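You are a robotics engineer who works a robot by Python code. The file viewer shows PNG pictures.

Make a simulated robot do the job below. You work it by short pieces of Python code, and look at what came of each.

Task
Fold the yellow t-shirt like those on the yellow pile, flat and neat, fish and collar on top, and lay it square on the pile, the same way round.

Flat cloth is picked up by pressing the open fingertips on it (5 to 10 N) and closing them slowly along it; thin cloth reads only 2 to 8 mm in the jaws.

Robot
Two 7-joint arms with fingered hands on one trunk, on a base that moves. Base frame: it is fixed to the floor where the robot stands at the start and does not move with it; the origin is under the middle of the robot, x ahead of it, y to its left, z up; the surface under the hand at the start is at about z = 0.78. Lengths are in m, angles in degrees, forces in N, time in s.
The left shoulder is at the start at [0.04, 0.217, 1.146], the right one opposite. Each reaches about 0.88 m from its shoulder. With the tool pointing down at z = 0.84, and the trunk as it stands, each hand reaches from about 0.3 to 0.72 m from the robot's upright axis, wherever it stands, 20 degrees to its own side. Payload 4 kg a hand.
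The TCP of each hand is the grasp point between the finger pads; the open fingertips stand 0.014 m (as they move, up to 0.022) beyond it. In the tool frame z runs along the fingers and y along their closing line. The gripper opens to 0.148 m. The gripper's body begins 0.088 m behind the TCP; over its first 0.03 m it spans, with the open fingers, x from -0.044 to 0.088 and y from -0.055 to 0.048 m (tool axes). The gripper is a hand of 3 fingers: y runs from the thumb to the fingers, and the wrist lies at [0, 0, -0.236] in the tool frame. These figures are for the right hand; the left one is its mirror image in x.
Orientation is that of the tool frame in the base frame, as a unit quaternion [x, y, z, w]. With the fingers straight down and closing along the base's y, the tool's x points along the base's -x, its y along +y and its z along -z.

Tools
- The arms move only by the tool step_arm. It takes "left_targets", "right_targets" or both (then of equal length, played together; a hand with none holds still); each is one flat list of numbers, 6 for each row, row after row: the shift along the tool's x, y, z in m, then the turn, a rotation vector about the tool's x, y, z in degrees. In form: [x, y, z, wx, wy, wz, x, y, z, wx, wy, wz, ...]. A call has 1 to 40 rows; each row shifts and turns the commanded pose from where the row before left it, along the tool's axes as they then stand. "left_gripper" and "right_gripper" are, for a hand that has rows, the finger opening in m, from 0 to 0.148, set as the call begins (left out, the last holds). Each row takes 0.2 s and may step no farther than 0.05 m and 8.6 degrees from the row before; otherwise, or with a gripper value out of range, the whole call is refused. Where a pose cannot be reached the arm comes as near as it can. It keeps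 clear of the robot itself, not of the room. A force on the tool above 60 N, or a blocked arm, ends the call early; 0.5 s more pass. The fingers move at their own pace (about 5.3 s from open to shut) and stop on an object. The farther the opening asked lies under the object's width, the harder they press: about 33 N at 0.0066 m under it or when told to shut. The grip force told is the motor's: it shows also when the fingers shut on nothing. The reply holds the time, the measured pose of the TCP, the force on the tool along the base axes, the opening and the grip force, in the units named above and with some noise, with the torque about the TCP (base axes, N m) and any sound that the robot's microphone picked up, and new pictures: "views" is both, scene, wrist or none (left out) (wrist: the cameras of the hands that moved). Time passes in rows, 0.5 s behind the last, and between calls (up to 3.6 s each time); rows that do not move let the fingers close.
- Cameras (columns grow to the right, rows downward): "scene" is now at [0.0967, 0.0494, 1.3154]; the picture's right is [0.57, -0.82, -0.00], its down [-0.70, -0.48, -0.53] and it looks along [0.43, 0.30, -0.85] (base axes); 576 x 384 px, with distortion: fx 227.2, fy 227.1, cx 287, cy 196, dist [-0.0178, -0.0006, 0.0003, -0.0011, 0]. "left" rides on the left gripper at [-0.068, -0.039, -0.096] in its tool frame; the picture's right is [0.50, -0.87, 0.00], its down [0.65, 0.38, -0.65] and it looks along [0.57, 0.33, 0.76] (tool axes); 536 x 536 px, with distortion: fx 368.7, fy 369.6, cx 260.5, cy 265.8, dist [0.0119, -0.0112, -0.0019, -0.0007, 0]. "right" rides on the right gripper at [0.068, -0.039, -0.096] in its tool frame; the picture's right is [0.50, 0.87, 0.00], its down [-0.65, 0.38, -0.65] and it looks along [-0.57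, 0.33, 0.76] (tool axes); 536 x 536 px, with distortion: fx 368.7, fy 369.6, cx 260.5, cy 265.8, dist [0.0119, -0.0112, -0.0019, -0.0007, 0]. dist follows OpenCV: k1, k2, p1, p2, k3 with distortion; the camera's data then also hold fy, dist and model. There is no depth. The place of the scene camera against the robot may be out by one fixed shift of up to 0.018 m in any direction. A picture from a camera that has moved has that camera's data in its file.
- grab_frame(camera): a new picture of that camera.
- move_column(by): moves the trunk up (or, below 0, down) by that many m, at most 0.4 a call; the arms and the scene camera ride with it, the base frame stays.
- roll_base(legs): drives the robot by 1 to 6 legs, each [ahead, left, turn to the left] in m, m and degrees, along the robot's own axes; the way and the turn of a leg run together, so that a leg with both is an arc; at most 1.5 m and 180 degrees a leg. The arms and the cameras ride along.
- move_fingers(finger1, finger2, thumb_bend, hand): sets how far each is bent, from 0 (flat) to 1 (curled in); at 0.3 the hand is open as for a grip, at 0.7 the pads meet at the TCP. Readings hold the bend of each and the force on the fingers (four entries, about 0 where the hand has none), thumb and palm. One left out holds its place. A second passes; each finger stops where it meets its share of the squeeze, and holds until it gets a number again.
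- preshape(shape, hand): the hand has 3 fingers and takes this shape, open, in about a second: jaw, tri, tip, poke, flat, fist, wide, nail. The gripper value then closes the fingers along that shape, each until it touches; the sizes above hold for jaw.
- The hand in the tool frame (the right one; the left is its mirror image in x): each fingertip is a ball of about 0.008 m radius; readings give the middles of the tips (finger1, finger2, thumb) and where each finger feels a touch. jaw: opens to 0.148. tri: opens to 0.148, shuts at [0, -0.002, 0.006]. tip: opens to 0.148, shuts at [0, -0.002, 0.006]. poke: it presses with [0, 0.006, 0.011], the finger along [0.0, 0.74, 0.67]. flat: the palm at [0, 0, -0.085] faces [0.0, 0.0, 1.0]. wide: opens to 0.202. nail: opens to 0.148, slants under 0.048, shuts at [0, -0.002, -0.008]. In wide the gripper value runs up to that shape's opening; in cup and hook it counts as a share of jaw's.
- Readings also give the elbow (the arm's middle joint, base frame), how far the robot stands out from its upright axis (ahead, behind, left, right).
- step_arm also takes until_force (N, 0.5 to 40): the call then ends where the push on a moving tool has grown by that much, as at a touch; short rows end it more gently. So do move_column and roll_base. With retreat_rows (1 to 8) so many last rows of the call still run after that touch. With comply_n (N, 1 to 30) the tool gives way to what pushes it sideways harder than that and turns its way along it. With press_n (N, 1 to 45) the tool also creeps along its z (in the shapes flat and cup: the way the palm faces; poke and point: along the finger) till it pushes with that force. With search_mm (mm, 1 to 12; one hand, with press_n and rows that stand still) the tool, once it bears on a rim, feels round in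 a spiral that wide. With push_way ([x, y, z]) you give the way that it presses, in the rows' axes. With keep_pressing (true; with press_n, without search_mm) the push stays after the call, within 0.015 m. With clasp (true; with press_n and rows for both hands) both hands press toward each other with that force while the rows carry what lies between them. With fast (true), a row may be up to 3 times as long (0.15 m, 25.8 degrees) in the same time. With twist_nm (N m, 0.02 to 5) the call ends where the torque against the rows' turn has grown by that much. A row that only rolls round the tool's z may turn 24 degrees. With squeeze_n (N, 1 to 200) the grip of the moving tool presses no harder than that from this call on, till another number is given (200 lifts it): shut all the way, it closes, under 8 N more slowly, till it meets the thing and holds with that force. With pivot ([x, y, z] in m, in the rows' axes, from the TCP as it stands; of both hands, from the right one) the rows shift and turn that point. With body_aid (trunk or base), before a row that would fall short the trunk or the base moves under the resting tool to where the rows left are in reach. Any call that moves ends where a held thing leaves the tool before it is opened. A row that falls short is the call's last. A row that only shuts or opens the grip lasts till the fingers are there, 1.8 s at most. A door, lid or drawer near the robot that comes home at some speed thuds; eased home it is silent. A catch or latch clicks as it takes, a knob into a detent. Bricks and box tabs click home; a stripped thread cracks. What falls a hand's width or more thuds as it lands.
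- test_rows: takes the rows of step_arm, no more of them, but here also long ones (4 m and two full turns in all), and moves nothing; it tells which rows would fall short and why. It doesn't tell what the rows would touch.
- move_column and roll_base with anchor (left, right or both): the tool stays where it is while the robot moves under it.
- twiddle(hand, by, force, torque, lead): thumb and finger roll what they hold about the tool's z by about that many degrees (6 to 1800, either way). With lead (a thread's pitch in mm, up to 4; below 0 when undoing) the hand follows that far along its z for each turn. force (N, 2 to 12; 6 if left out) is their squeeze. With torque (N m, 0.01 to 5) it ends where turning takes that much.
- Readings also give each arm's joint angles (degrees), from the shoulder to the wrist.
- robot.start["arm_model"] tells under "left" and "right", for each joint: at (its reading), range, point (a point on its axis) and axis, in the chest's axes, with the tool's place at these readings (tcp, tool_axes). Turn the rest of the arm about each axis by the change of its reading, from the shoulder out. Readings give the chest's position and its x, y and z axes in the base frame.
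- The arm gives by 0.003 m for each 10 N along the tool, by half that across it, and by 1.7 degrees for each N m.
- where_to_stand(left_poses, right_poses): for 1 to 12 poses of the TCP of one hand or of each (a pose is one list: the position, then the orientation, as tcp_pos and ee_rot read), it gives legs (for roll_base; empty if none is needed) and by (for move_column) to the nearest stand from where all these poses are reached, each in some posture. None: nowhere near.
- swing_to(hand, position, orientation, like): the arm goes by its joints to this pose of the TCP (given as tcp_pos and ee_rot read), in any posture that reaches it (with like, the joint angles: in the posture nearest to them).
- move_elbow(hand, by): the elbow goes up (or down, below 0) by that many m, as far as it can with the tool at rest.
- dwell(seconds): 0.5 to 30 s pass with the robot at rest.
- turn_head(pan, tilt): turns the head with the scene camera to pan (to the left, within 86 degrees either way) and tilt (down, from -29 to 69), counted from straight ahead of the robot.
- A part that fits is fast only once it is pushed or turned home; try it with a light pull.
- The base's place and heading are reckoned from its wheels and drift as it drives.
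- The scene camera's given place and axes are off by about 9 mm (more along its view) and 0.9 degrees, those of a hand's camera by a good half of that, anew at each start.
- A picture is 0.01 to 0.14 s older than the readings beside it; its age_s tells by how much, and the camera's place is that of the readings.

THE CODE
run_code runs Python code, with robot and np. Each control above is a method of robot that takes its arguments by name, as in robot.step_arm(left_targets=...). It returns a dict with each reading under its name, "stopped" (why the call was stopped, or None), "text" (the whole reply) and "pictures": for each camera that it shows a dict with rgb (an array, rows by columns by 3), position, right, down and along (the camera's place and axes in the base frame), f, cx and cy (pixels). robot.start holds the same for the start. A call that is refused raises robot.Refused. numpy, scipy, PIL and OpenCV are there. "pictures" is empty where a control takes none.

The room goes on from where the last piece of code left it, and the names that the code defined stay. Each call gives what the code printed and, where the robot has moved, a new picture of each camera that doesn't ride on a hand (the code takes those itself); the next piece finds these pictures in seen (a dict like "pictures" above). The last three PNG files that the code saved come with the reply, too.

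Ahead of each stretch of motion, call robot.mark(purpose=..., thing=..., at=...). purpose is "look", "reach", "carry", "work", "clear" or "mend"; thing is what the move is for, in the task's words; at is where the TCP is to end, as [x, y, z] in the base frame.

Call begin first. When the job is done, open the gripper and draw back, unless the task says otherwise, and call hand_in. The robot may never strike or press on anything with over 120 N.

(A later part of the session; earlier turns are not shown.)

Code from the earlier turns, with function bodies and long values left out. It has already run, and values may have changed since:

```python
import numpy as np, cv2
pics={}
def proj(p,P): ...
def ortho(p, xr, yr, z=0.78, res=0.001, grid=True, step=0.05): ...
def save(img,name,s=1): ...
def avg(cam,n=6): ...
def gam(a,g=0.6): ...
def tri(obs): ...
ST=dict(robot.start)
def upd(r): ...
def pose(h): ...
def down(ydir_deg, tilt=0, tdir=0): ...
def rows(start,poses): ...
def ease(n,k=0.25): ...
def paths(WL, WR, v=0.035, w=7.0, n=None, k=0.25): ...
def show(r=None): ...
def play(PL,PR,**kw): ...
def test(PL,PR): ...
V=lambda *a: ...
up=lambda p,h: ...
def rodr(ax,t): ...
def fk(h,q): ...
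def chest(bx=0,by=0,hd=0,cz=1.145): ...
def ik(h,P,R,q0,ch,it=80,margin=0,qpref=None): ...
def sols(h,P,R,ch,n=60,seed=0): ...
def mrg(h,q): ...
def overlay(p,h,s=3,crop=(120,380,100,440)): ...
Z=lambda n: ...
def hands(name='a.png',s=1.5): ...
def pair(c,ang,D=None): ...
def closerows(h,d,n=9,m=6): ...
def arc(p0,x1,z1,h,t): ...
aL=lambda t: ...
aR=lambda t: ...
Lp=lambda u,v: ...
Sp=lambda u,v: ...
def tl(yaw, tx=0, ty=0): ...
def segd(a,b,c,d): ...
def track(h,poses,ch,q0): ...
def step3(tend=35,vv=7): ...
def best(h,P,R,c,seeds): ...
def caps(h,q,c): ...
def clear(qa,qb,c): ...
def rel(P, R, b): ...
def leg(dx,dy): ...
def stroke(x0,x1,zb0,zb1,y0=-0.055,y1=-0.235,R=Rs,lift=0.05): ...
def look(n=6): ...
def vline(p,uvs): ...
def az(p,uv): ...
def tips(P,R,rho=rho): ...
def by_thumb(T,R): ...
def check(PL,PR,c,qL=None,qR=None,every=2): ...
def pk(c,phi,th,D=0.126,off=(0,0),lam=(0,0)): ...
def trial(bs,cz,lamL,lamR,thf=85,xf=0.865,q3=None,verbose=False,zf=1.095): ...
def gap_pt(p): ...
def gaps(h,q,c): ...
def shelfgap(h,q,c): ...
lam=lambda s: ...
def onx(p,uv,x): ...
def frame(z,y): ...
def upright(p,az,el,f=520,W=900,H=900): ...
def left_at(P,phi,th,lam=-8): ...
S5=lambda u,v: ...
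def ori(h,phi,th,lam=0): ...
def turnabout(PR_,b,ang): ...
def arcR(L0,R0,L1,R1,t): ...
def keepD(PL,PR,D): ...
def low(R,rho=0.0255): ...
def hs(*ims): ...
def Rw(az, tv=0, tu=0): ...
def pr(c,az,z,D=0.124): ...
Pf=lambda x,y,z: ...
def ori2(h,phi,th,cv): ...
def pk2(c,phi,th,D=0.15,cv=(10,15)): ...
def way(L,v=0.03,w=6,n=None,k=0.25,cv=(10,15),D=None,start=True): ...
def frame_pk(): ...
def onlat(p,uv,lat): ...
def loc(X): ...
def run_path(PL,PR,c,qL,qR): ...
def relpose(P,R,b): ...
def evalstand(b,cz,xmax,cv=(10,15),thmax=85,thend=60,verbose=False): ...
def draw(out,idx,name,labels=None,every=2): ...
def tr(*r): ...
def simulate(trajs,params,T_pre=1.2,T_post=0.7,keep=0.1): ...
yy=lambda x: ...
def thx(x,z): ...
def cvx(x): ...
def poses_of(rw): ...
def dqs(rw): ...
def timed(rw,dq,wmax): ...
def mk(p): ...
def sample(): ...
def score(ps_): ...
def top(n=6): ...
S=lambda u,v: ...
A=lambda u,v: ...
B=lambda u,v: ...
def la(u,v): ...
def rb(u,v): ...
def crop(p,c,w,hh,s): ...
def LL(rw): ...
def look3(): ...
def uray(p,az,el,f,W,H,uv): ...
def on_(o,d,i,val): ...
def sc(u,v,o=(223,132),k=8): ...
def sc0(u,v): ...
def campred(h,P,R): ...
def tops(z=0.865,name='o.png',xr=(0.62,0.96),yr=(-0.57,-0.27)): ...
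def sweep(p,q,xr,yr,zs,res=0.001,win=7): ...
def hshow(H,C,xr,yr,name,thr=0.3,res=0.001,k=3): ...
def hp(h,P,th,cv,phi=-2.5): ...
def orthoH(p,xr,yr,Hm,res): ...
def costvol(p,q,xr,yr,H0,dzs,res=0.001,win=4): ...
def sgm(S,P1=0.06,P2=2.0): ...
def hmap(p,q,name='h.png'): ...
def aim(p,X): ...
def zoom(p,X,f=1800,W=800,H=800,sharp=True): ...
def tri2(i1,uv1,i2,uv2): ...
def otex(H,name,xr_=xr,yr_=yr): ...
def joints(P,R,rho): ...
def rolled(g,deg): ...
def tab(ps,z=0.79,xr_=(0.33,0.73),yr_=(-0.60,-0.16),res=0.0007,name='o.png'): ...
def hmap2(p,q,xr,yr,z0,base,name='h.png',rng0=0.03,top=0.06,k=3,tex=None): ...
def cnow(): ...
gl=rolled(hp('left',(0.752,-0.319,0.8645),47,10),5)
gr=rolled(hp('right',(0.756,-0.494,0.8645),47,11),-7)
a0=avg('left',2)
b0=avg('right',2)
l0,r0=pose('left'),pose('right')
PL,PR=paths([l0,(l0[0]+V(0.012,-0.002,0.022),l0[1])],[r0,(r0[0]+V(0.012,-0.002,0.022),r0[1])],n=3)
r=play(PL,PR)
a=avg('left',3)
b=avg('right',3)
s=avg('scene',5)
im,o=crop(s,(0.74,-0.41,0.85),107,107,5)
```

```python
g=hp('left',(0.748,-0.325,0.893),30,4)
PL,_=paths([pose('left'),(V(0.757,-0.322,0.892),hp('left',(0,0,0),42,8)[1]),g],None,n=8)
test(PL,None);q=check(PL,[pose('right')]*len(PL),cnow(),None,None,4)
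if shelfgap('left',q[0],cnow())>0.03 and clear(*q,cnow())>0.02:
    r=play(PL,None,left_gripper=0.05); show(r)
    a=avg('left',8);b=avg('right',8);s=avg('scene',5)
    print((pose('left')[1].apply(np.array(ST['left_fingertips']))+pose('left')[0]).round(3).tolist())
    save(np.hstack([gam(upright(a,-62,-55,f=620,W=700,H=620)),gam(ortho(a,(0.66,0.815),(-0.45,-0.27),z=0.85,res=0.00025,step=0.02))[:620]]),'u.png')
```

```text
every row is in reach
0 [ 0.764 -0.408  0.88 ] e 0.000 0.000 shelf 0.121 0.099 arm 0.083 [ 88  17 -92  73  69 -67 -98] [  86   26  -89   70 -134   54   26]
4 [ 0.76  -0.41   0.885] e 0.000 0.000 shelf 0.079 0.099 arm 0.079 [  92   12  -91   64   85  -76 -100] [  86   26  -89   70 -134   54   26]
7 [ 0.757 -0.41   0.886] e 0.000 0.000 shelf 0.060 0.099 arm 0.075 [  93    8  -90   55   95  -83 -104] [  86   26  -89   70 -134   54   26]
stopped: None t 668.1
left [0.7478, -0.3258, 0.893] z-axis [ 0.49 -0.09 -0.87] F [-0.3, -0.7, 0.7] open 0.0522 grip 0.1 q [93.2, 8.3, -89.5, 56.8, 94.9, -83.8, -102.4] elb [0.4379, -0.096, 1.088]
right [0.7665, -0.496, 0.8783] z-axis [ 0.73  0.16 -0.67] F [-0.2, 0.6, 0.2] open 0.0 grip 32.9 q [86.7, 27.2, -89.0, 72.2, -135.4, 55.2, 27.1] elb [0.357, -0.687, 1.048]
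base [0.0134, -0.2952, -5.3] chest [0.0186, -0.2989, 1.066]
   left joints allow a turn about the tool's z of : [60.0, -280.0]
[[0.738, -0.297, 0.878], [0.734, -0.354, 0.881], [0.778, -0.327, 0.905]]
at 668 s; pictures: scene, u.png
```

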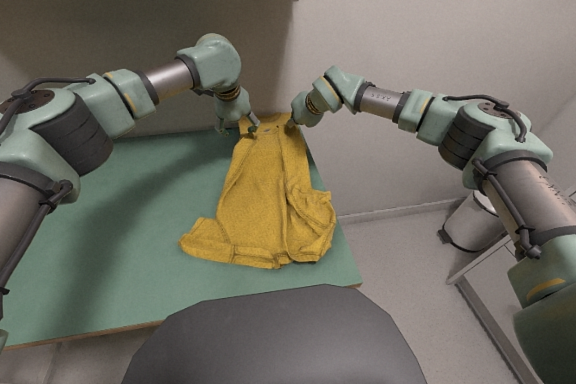

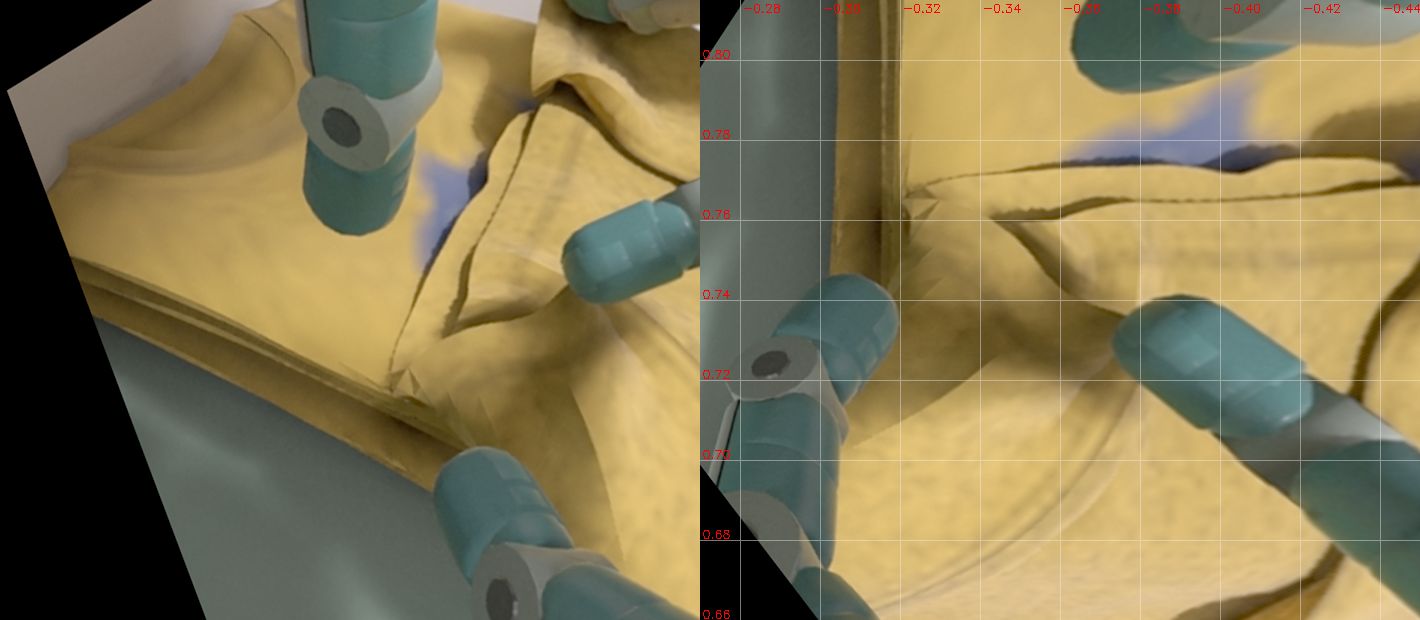

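```python
g=rolled(hp('left',(0.743,-0.323,0.869),28,4),2)
print(tips(*g,0.034).round(3).tolist())
PL,_=paths([pose('left'),g],None,n=3)
r=play(PL,None); print(ST['left_contact_force']); a0=avg('left',2)
PL,_=paths([pose('left'),(g[0]+V(-0.003,0,-0.007),g[1])],None,n=8,k=0.1);PL+=[PL[-1]]*3
r=play(PL,None,left_gripper=0.0); print(ST['left_contact_force'],ST['left_bend'],ST['left_opening']); a1=avg('left',2)
save(np.hstack([a0['rgb'],a1['rgb']]),'a.png',1.2)
```

```text
[[0.728, -0.352, 0.857], [0.734, -0.293, 0.854], [0.776, -0.326, 0.88]]
[-0.7, -0.7, 1.1]
[0.6, -0.9, 5.2] [0.69, 0.69, 0.7] 0.0
at 674 s; pictures: scene, a.png
```

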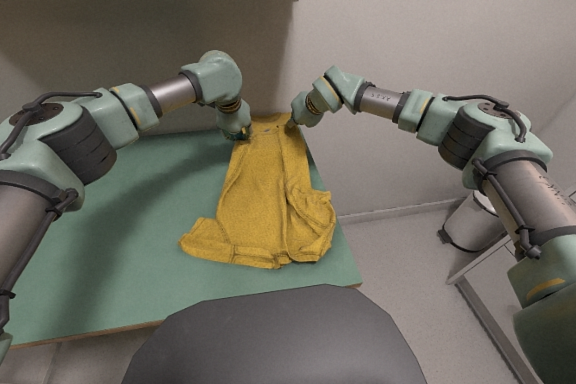

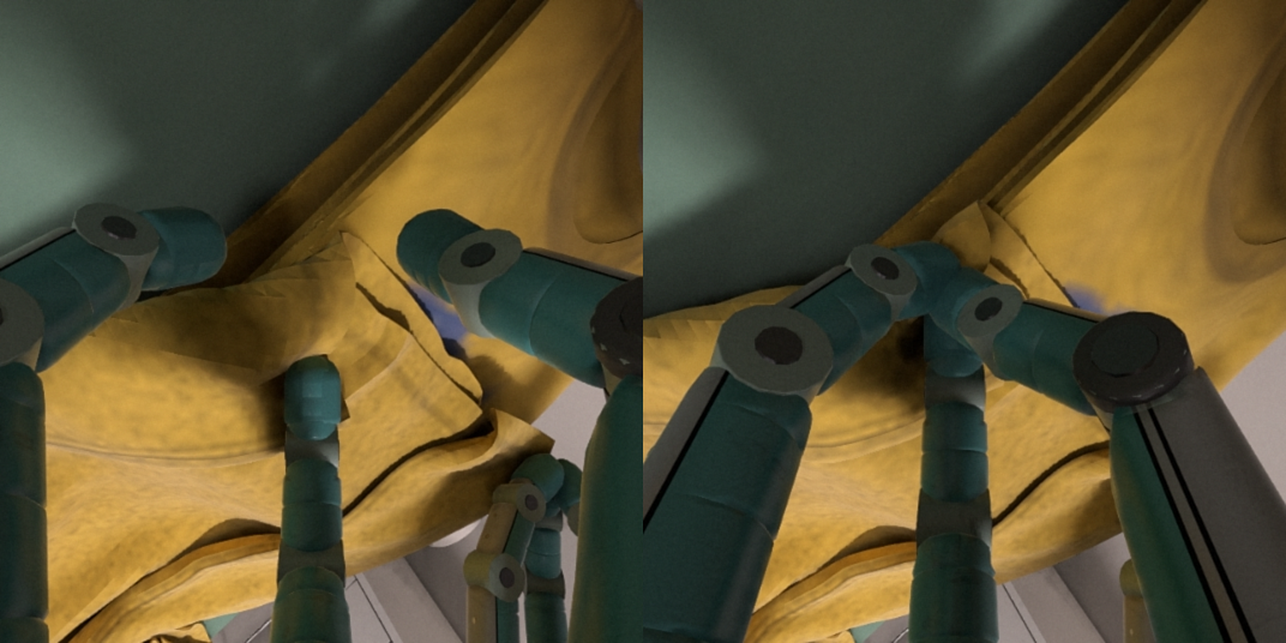

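```python
PL,_=paths([pose('left'),hp('left',(0.752,-0.324,0.88),33,5)],None,n=3)
r=play(PL,None); print(ST['left_contact_force'],ST['left_bend'],ST['left_opening'])
a=avg('left',3);b=avg('right',3);s=avg('scene',5)
im,o=crop(s,(0.74,-0.41,0.85),107,107,5)
save(np.hstack([a['rgb'][:535],b['rgb'][:535],im]),'a.png',1.15)
```

```text
[-1.5, -0.4, 0.6] [0.69, 0.69, 0.7] 0.0
at 676 s; pictures: scene, a.png
```

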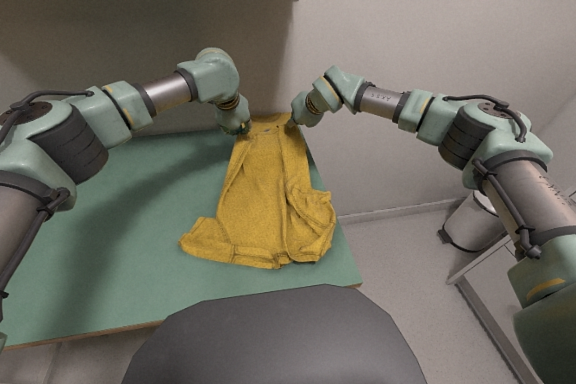

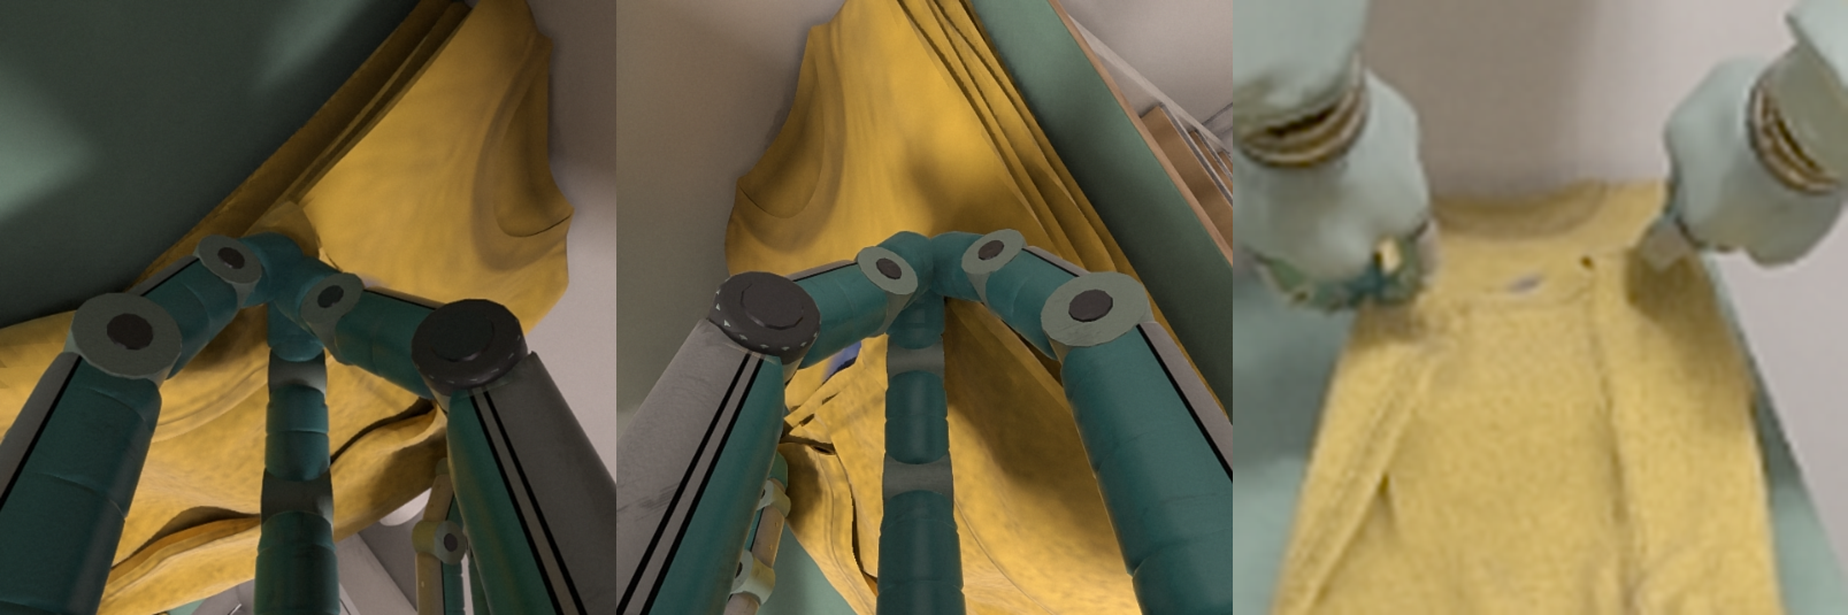

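```python
WL=[pose('left'),hp('left',(0.80,-0.330,0.882),46,7),hp('left',(0.868,-0.335,0.874),61,8)]
WR=[pose('right'),rolled(hp('right',(0.81,-0.503,0.882),51,11),-5),rolled(hp('right',(0.876,-0.509,0.874),62,11),-3)]
PL,PR=paths(WL,WR,v=0.012)
print(len(PL));test(PL,PR);q=check(PL,PR,cnow(),None,None,4)
robot.mark(purpose='mend',thing='yellow t-shirt',at=[0.872,-0.422,0.874])
r=play(PL,PR); show(r)
a=avg('left',3);b=avg('right',3);s=avg('scene',5)
save(np.hstack([a['rgb'],b['rgb']]),'a.png',1.15)
save(gam(ortho(s,(0.36,0.86),(-0.58,-0.12),z=0.795,res=0.0008,step=0.05)),'o.png')
```

```text
12
every row is in reach
0 [ 0.763 -0.411  0.879] e 0.000 0.000 shelf 0.084 0.098 arm 0.076 [  90   10  -89   59   88  -78 -103] [  86   26  -89   69 -134   54   26]
4 [ 0.803 -0.416  0.882] e 0.000 0.000 shelf 0.109 0.098 arm 0.079 [  88    9  -90   56   73  -65 -104] [  85   21  -86   57 -130   48   21]
8 [ 0.849 -0.421  0.878] e 0.000 0.000 shelf 0.146 0.123 arm 0.080 [  85    5  -92   44   58  -49 -108] [  81   14  -82   40 -126   35   14]
11 [ 0.872 -0.422  0.874] e 0.000 0.000 shelf 0.168 0.140 arm 0.081 [  83    1  -93   34   52  -39 -110] [  80    6  -76   22 -113   27   -4]
stopped: None t 681.6
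left [0.8692, -0.3348, 0.8754] z-axis [ 0.86 -0.18 -0.48] F [-2.3, -2.1, 1.8] open 0.0 grip 33.2 q [84.1, 2.5, -93.7, 38.2, 50.7, -40.7, -106.3] elb [0.433, -0.133, 1.027]
right [0.8802, -0.5099, 0.8732] z-axis [ 0.87  0.16 -0.47] F [-1.1, 0.7, 0.8] open 0.0 grip 32.9 q [80.4, 7.4, -75.6, 23.8, -113.6, 27.7, -3.2] elb [0.392, -0.568, 1.013]
base [0.0134, -0.2952, -5.3] chest [0.0189, -0.2988, 1.0657]
   left joints allow a turn about the tool's z of : [70.0, -340.0]
   right joints allow a turn about the tool's z of : [190.0, -170.0]
at 682 s; pictures: scene, a.png, o.png
```

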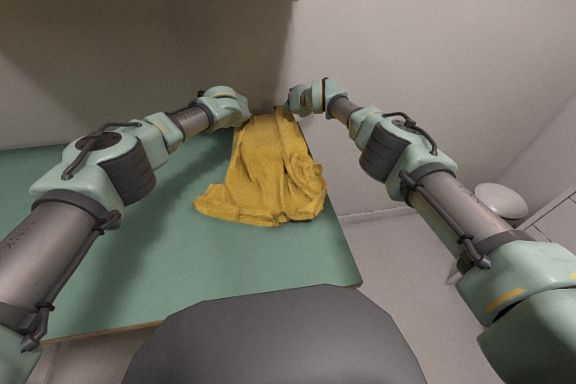

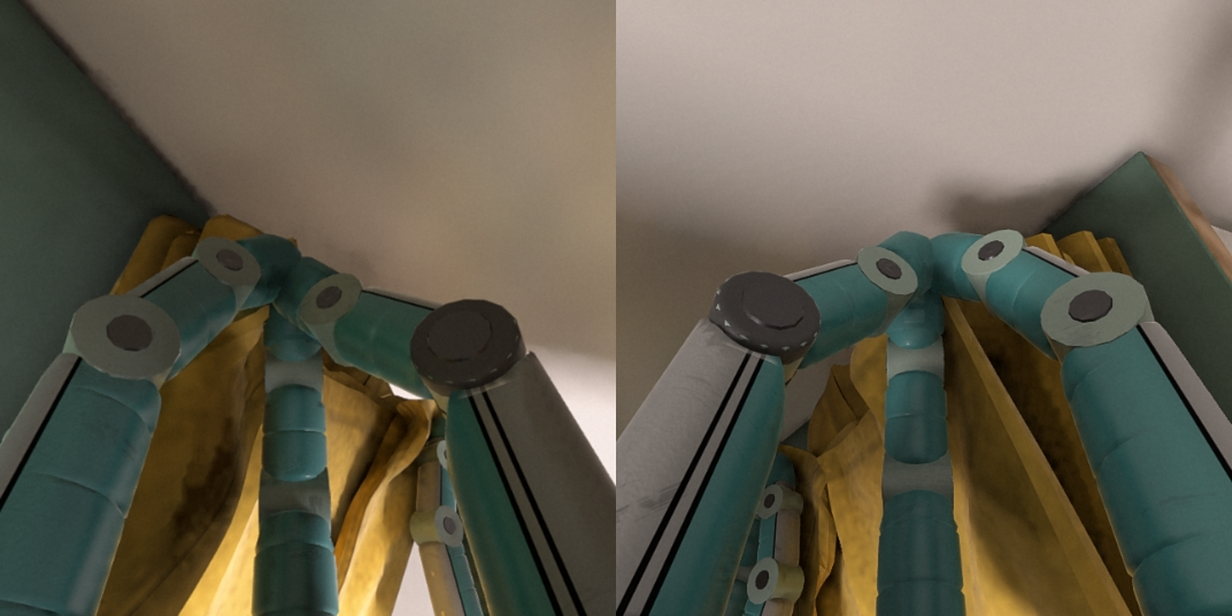

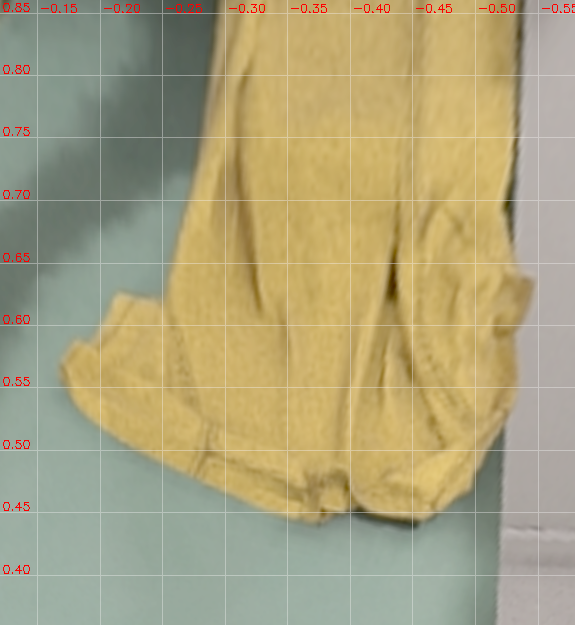

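```python
l0,r0=pose('left'),pose('right')
ds=(0,0,0.002,0.004,0.006,0.009,0.014,0.024,0.036,0.045)
PL=[(l0[0]+V(-d*0.35,0,d),l0[1]) for d in ds];PR=[(r0[0]+V(-d*0.45,0,d),r0[1]) for d in ds]
robot.mark(purpose='clear',thing='yellow t-shirt',at=[0.855,-0.422,0.92])
r=play(PL,PR,left_gripper=0.045,right_gripper=0.045); print(r['stopped'],ST['left_tcp_pos'],ST['right_tcp_pos'])
a=avg('left',3);b=avg('right',3);s=avg('scene',5)
im,o=crop(s,(0.8,-0.41,0.85),107,107,5)
save(np.hstack([a['rgb'][:535],b['rgb'][:535],im]),'a.png',1.1)
```

```text
None [0.8532, -0.3353, 0.921] [0.8558, -0.5097, 0.9192]
at 687 s; pictures: scene, a.png
```

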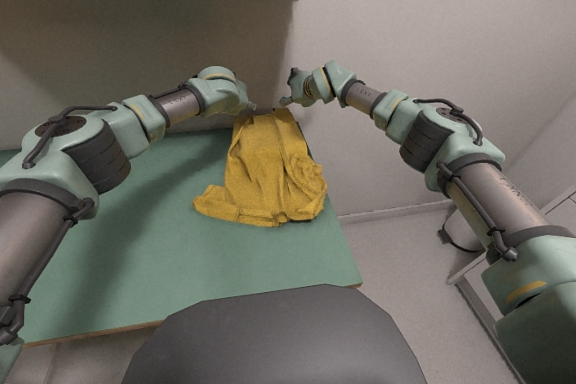

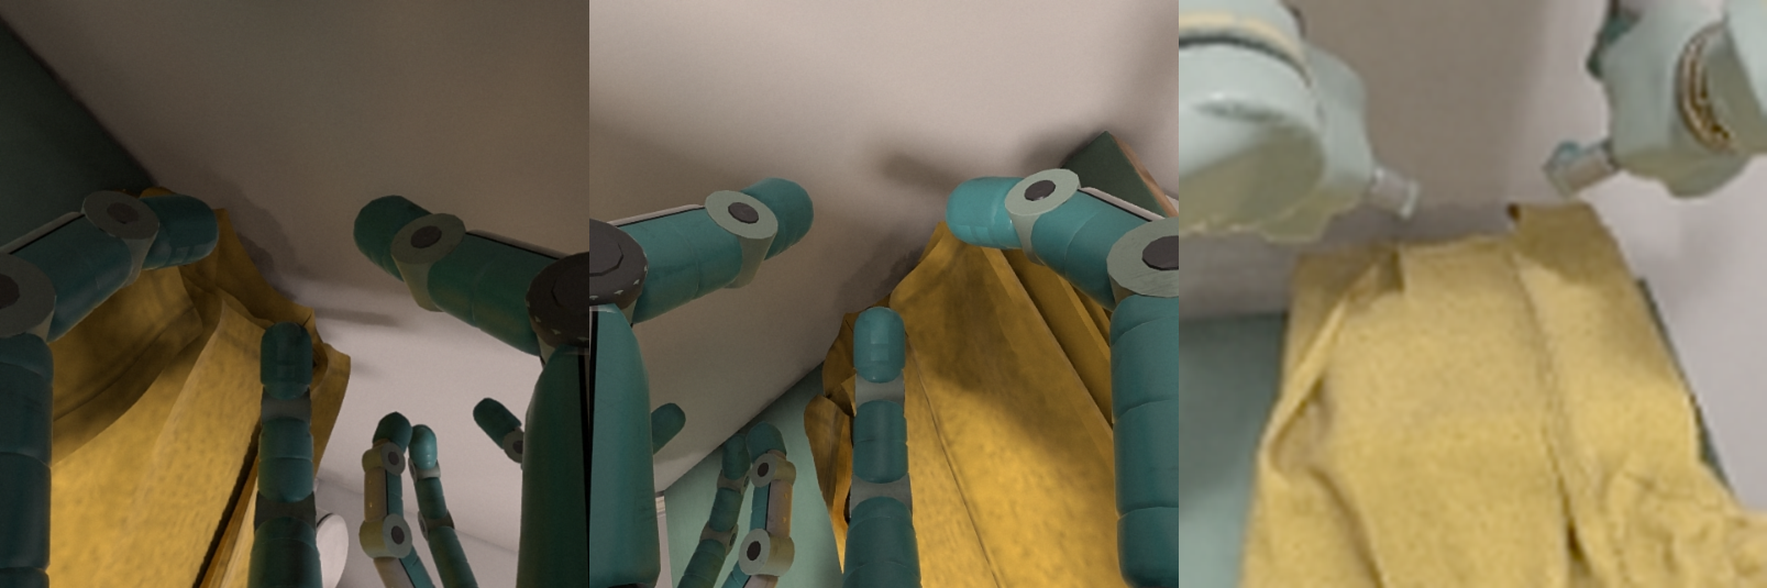

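```python
WL=[pose('left'),hp('left',(0.78,-0.325,0.965),58,9),hp('left',(0.68,-0.305,0.995),50,9)]
WR=[pose('right'),hp('right',(0.78,-0.515,0.965),58,11),hp('right',(0.68,-0.52,0.995),50,11)]
PL,PR=paths(WL,WR,v=0.025)
q=check(PL,PR,cnow(),None,None,4)
robot.mark(purpose='mend',thing='yellow t-shirt',at=[0.68,-0.41,0.995])
r=play(PL,PR,left_gripper=0.12,right_gripper=0.12); print(r['stopped'])
a=avg('left',10);b=avg('right',10);s=avg('scene',6); pics['k4']=(s,a,b)
save(np.hstack([gam(ortho(p,(0.58,0.93),(-0.57,-0.23),z=0.845,res=0.00055,step=0.05)) for p in(a,b,s)]),'o.png')
Hh,Cc=hmap2(a,b,(0.64,0.92),(-0.54,-0.28),0.845,0.835,k=3,rng0=0.025)
```

```text
0 [ 0.847 -0.422  0.926] e 0.000 0.000 shelf 0.115 0.088 arm 0.083 [  88    7  -92   51   54  -51 -101] [  84   18  -82   49 -133   38   22]
4 [ 0.772 -0.42   0.968] e 0.000 0.000 shelf 0.080 0.058 arm 0.099 [ 93  18 -90  78  61 -70 -89] [  90   31  -84   77 -142   55   35]
8 [ 0.689 -0.413  0.993] e 0.000 0.000 shelf 0.093 0.082 arm 0.120 [ 99  24 -90  96  76 -85 -77] [  96   39  -86   95 -139   69   38]
9 [ 0.68  -0.413  0.995] e 0.000 0.000 shelf 0.098 0.086 arm 0.122 [100  25 -90  98  78 -86 -76] [  97   40  -86   97 -139   71   38]
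None
at 690 s; pictures: scene, o.png, h.png
```

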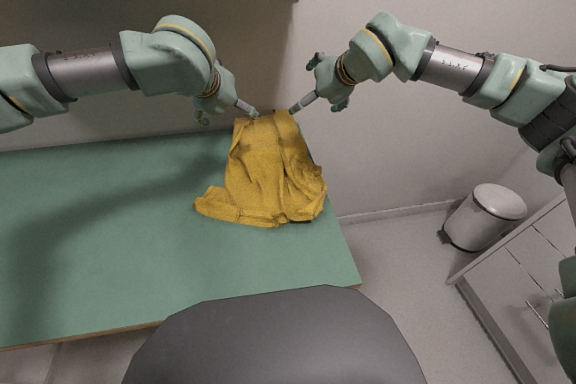

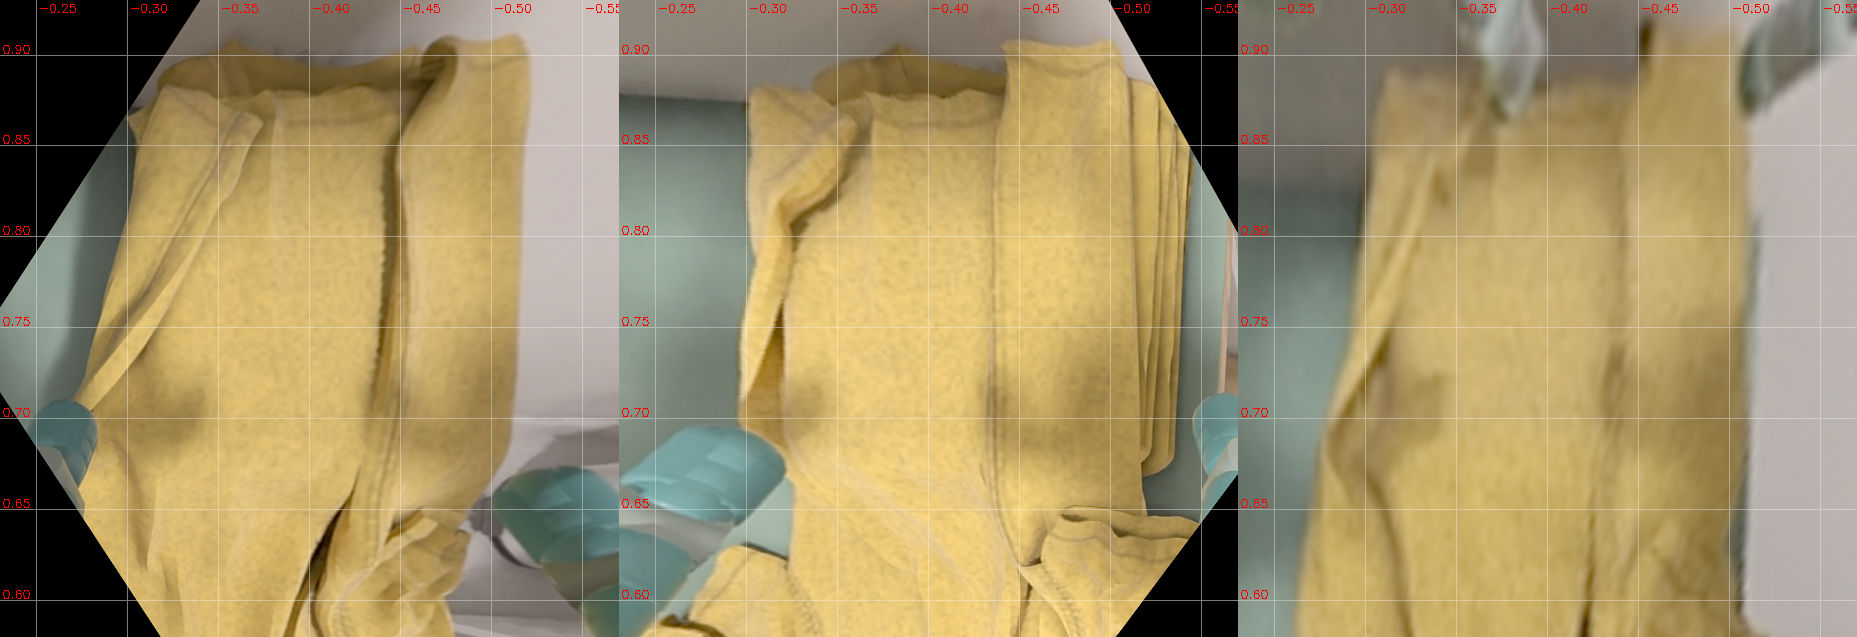

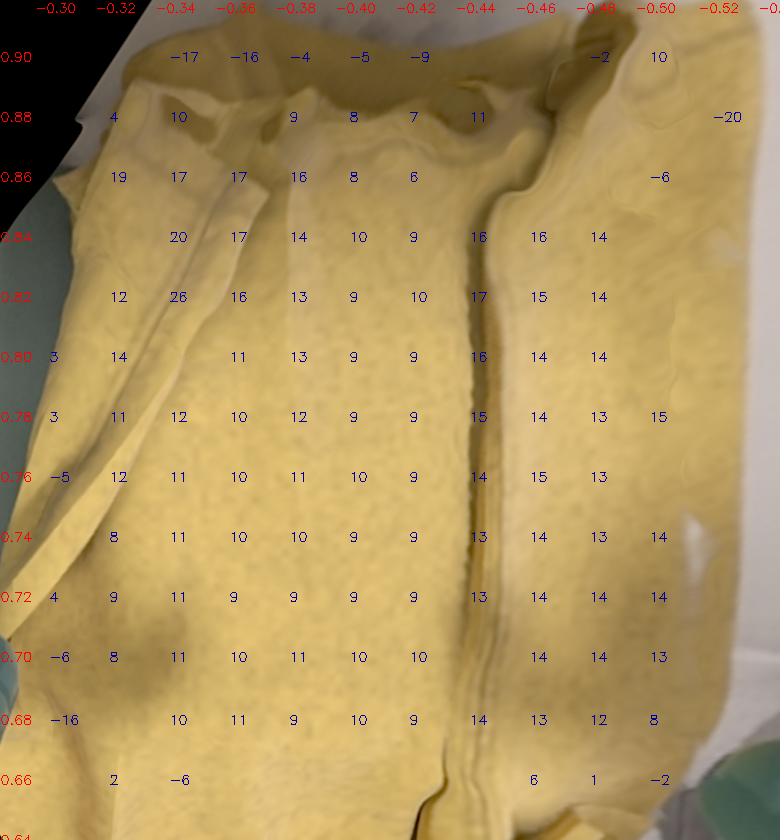

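```python
WL=[pose('left'),hp('left',(0.57,-0.285,0.985),32,8),hp('left',(0.47,-0.27,0.945),18,6,0)]
WR=[pose('right'),hp('right',(0.57,-0.505,0.985),32,9),hp('right',(0.465,-0.485,0.945),18,6,0)]
PL,PR=paths(WL,WR,v=0.03)
q=check(PL,PR,cnow(),None,None,4)
robot.mark(purpose='mend',thing='yellow t-shirt',at=[0.47,-0.38,0.945])
r=play(PL,PR); print(r['stopped'])
a=avg('left',12);b=avg('right',12);s=avg('scene',6); pics['k5']=(s,a,b)
save(np.hstack([gam(ortho(p,(0.40,0.70),(-0.56,-0.14),z=0.795,res=0.00045,step=0.05)) for p in(a,b)]),'o.png')
Hh,Cc=hmap2(a,b,(0.42,0.66),(-0.55,-0.19),0.795,0.781,k=4,rng0=0.025,tex=b)
```

```text
0 [ 0.668 -0.41   0.994] e 0.000 0.000 shelf 0.102 0.091 arm 0.122 [102  25 -92 100  80 -87 -75] [  97   40  -86   99 -139   73   38]
4 [ 0.569 -0.395  0.985] e 0.000 0.000 shelf 0.138 0.124 arm 0.125 [109  28 -94 110 104 -94 -66] [ 104   42  -88  109 -128   90   38]
8 [ 0.477 -0.379  0.95 ] e 0.000 0.000 shelf 0.185 0.174 arm 0.117 [112  29 -97 120 117 -95 -55] [ 105   43  -89  121 -122   99   43]
9 [ 0.468 -0.378  0.945] e 0.000 0.000 shelf 0.188 0.179 arm 0.114 [112  29 -98 121 118 -94 -54] [ 105   43  -89  122 -121  100   43]
None
at 693 s; pictures: scene, o.png, h.png
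```

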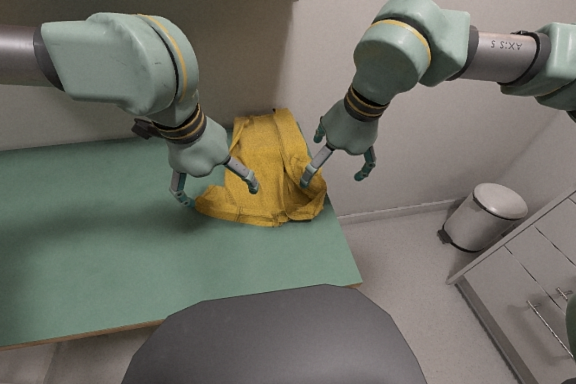

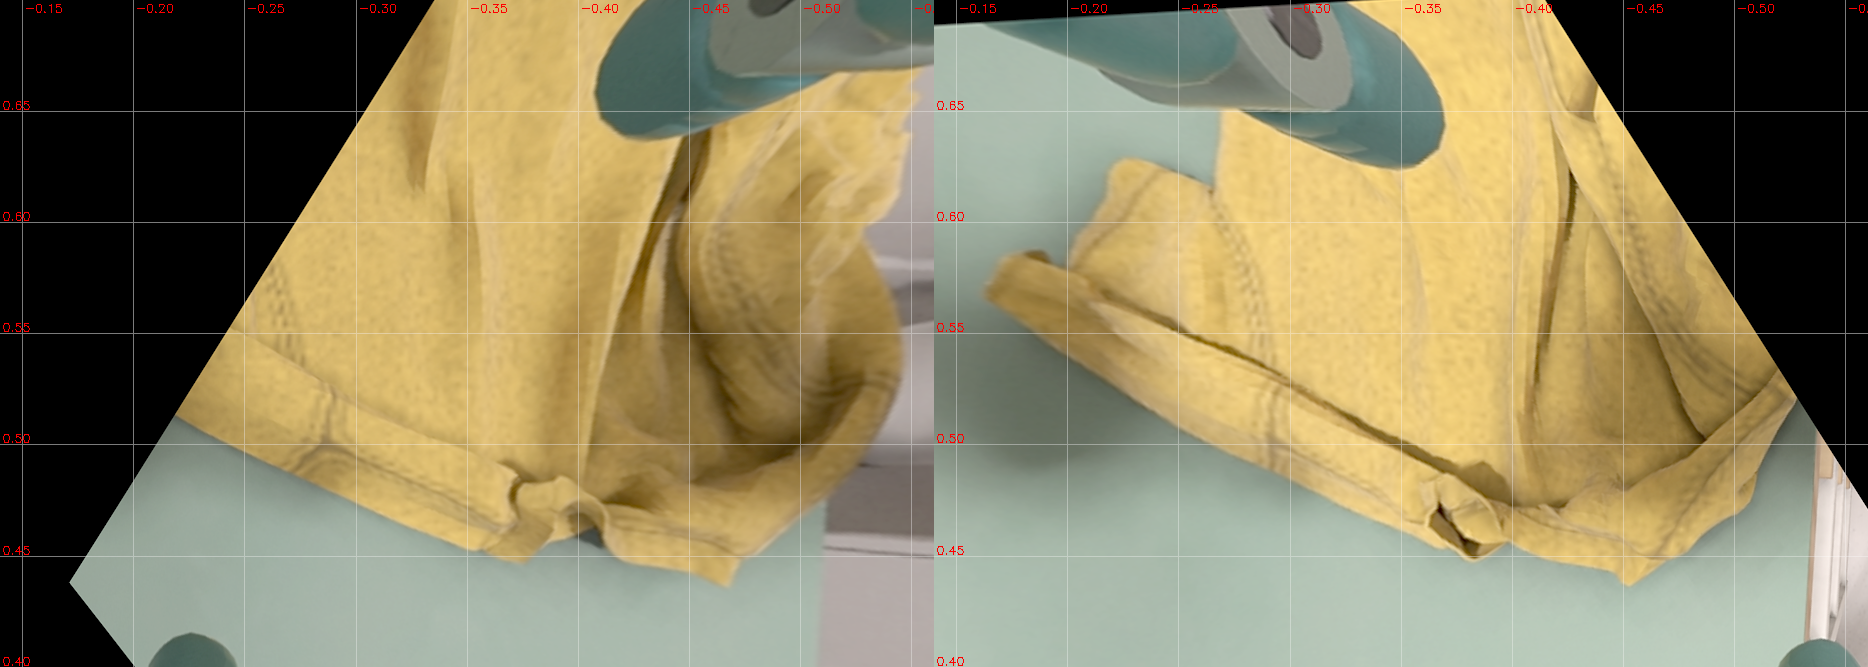

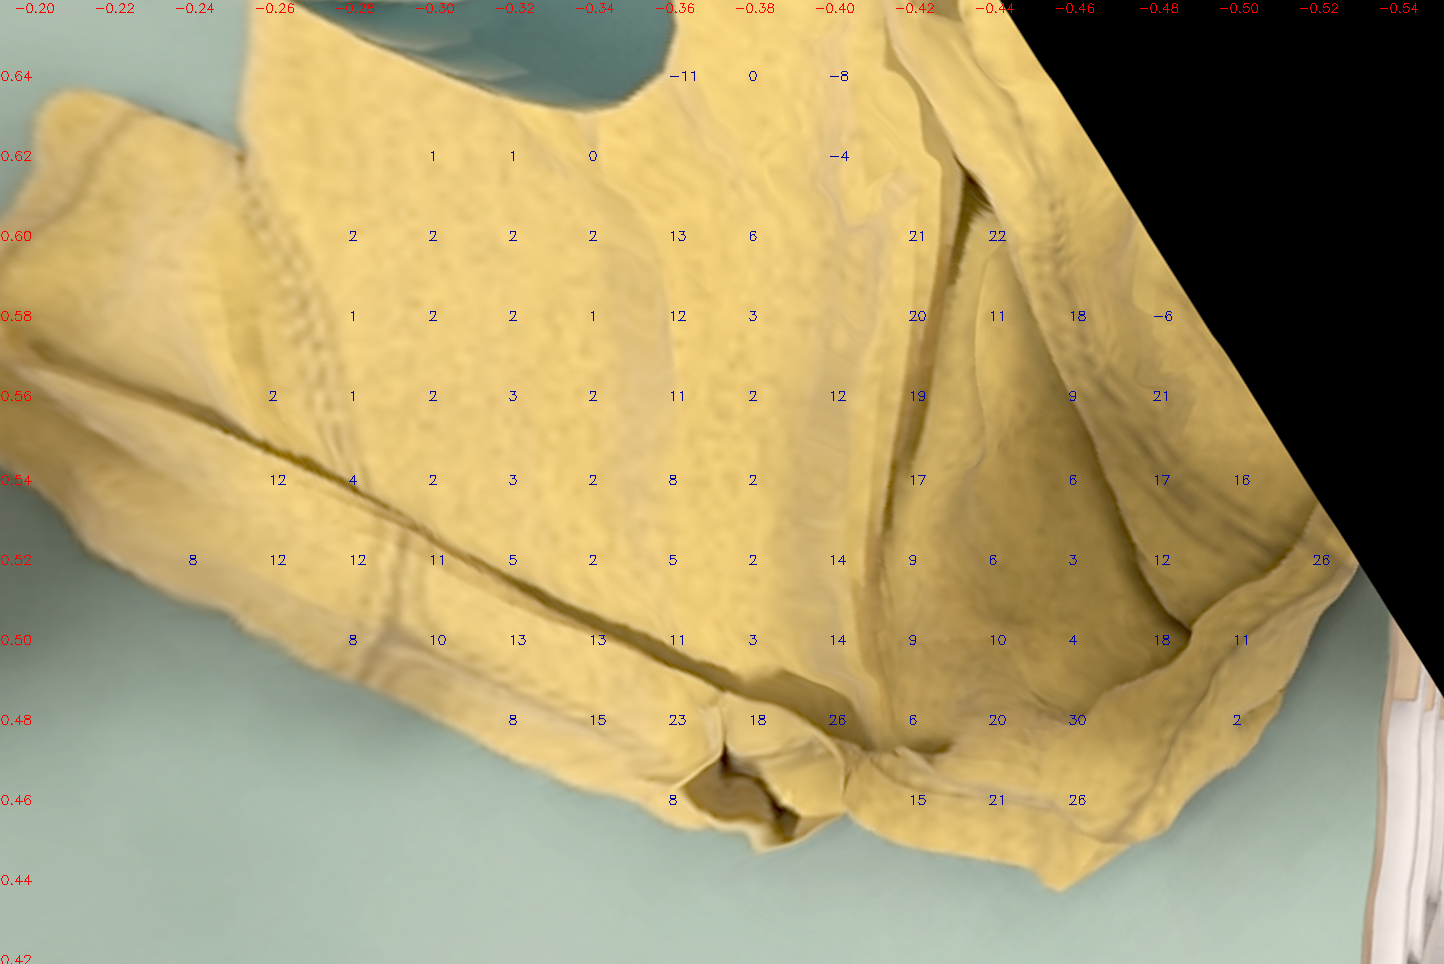

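```python
def two_tip(h,p_in,p_out,zc,th,cv=0):
    p_in=V(*p_in,zc);p_out=V(*p_out,zc);d=(p_out-p_in)*(1 if h=='left' else -1)
    phi=np.degrees(np.arctan2(d[1],d[0]))-90;rho_=np.linalg.norm(d)/1.732
    R=ori2(h,phi,th,cv);t=tips(V(0,0,0),R,rho_)
    roll=np.degrees(np.arctan2(t[0,2]-t[1,2],np.linalg.norm(t[0]-t[1])))
    return ((p_in+p_out)/2-(t[0]+t[1])/2,R),2*(rho_-0.008)
gl,ol=two_tip('left',(0.497,-0.342),(0.541,-0.249),0.794,18);gr,or_=two_tip('right',(0.470,-0.425),(0.489,-0.486),0.7945,18)
print(ol,or_,tips(*gl,0.008+ol/2).round(3).tolist(),tips(*gr,0.008+or_/2).round(3).tolist())
sh=lambda g,*d:(g[0]+V(*d),g[1])
WL=[pose('left'),sh(gl,0,0,0.06),sh(gl,0,0,0.022)];WR=[pose('right'),sh(gr,0,-0.005,0.07),sh(gr,0,0,0.035)]
PL,PR=paths(WL,WR,n=12)
WL2=[WL[-1],sh(gl,-0.004,0.002,0.0),sh(gl,-0.066,0.028,-0.001)];WR2=[WR[-1],sh(gr,-0.004,0,0),sh(gr,-0.055,-0.004,-0.001)]
PL2,PR2=paths(WL2,WR2,n=11,k=0.15)
test(PL+PL2,PR+PR2);q=check(PL+PL2,PR+PR2,cnow(),None,None,5)
for l,r_ in list(zip(PL+PL2,PR+PR2))[::4]: print(round(min(np.linalg.norm(p-q_) for p in joints(*l,0.065) for q_ in joints(*r_,0.045)),3),end=' ')
```

```text
0.10280303600553892 0.05777659512685121 [[0.497, -0.342, 0.794], [0.541, -0.249, 0.794], [0.596, -0.332, 0.822]] [[0.489, -0.486, 0.794], [0.47, -0.425, 0.794], [0.53, -0.44, 0.812]]
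every row is in reach
0 [ 0.472 -0.379  0.943] e 0.000 0.000 shelf 0.184 0.176 arm 0.111 [112  28 -98 120 117 -94 -57] [ 106   42  -91  121 -120   98   42]
5 [ 0.512 -0.383  0.903] e 0.000 0.000 shelf 0.142 0.167 arm 0.068 [102  24 -95 107 112 -94 -80] [ 102   38  -94  117 -123   94   35]
10 [ 0.519 -0.379  0.842] e 0.000 0.000 shelf 0.168 0.194 arm 0.054 [ 93  23 -95 104 103 -92 -90] [  96   35  -98  117 -129   89   35]
15 [ 0.515 -0.378  0.807] e 0.000 0.000 shelf 0.192 0.219 arm 0.055 [ 90  24 -96 105  99 -91 -89] [  92   35 -100  117 -134   87   38]
20 [ 0.476 -0.37   0.806] e 0.000 0.000 shelf 0.216 0.248 arm 0.073 [ 91  27 -98 116  97 -92 -81] [  92   37 -100  125 -137   89   43]
22 [ 0.458 -0.367  0.806] e 0.000 0.000 shelf 0.222 0.261 arm 0.081 [ 91  28 -99 121  97 -93 -77] [  92   38 -101  128 -138   90   45]
0.106 0.082 0.078 0.075 0.077 0.092
at 693 s; pictures: scene
```

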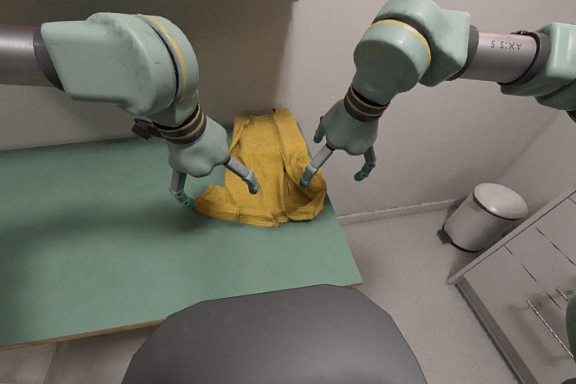

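```python
robot.mark(purpose='mend',thing='yellow t-shirt',at=[0.458,-0.367,0.806])
r=play(PL+PL2,PR+PR2,left_gripper=float(ol),right_gripper=float(or_)); print(r['stopped'],ST['left_contact_force'],ST['right_contact_force'])
a0=avg('left',2);b0=avg('right',2)
l0,r0=pose('left'),pose('right')
PL,PR=paths([l0,sh(l0,0,0.002,0.04)],[r0,sh(r0,0,0,0.045)],n=3)
r=play(PL,PR)
a=avg('left',4);b=avg('right',4);s=avg('scene',6)
save(np.hstack([a0['rgb'],a['rgb'],b0['rgb'],b['rgb']]),'a.png',0.85)
save(np.hstack([gam(ortho(p,(0.36,0.66),(-0.56,-0.12),z=0.79,res=0.0007,step=0.05)) for p in(a,b,s)]),'o.png')
```

```text
None [0.0, -0.2, 0.9] [0.1, -0.6, 0.1]
at 700 s; pictures: scene, a.png, o.png
```

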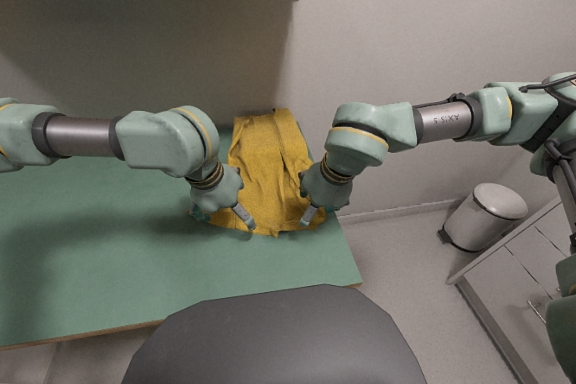

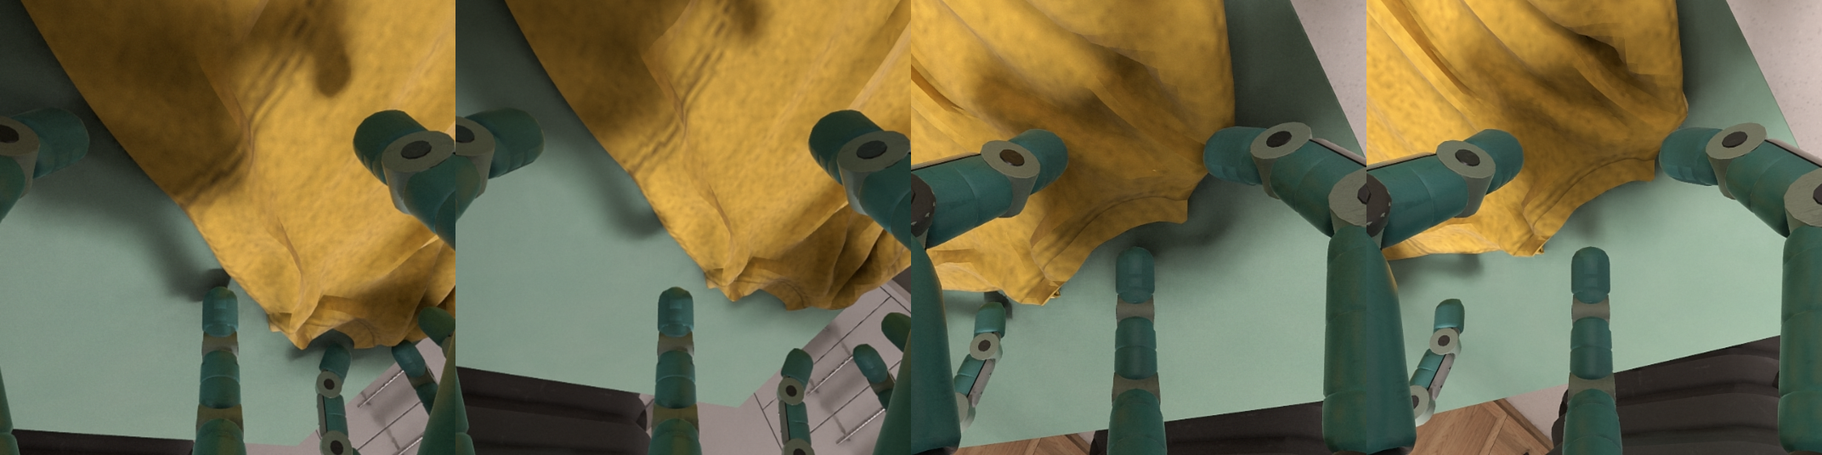

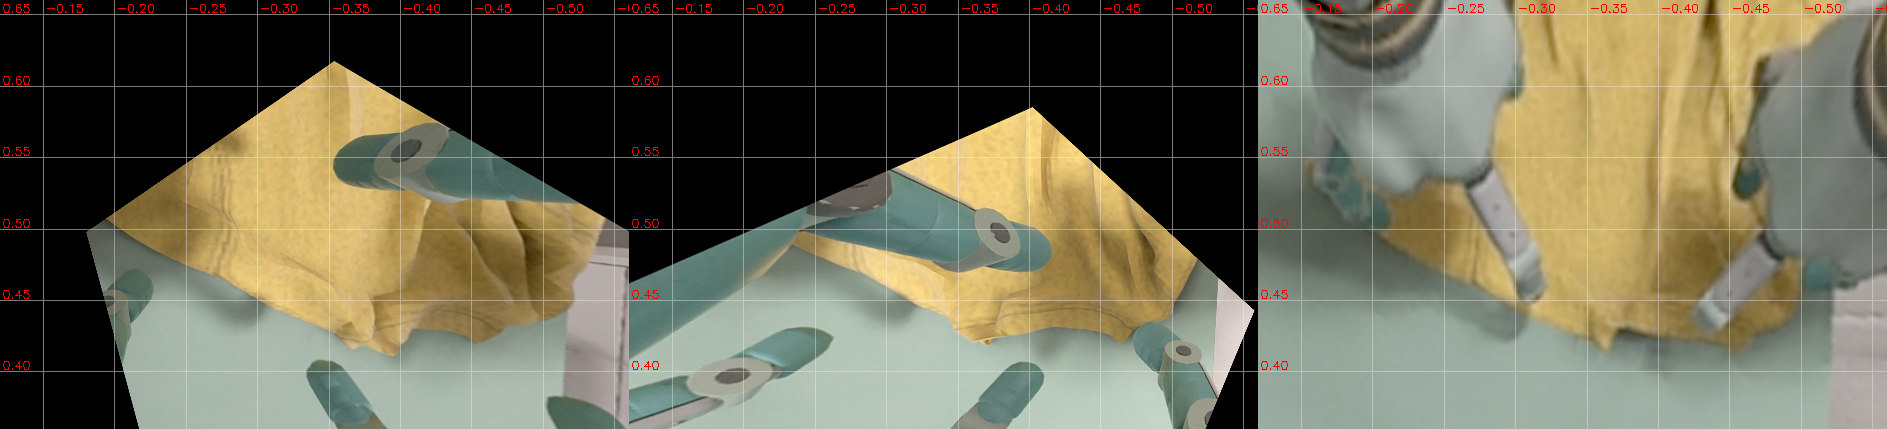

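```python
l0,r0=pose('left'),pose('right')
WL=[l0,sh(l0,0.01,0.03,0.04),hp('left',(0.535,-0.18,0.915),8,2,0)];WR=[r0,sh(r0,0.02,-0.01,0.045),hp('right',(0.585,-0.49,0.935),12,4,0)]
PL,PR=paths(WL,WR,v=0.028)
q=check(PL,PR,cnow(),None,None,9)
robot.mark(purpose='mend',thing='yellow t-shirt',at=[0.585,-0.49,0.935])
r=play(PL,PR,left_gripper=0.09,right_gripper=0.09); print(r['stopped'])
a=avg('left',8);b=avg('right',8);s=avg('scene',6); pics['k6']=(s,a,b)
save(np.hstack([gam(ortho(p,(0.39,0.72),(-0.56,-0.10),z=0.795,res=0.00075,step=0.05)) for p in(a,b,s)]),'o.png')
zb,ib=zoom(b,(0.60,-0.48,0.81),800,700,600);za,ia=zoom(a,(0.57,-0.2,0.79),800,700,600)
save(np.hstack([za,zb]),'u.png')
```

```text
0 [ 0.46  -0.364  0.858] e 0.000 0.000 shelf 0.200 0.231 arm 0.090 [ 98  30 -97 121 105 -93 -79] [  98   39  -97  128 -131   93   41]
8 [ 0.56  -0.335  0.925] e 0.000 0.000 shelf 0.102 0.047 arm 0.187 [ 108   37 -100  104  127  -99  -78] [ 104   30  -95   86 -115   98   21]
None
at 702 s; pictures: scene, o.png, u.png
```

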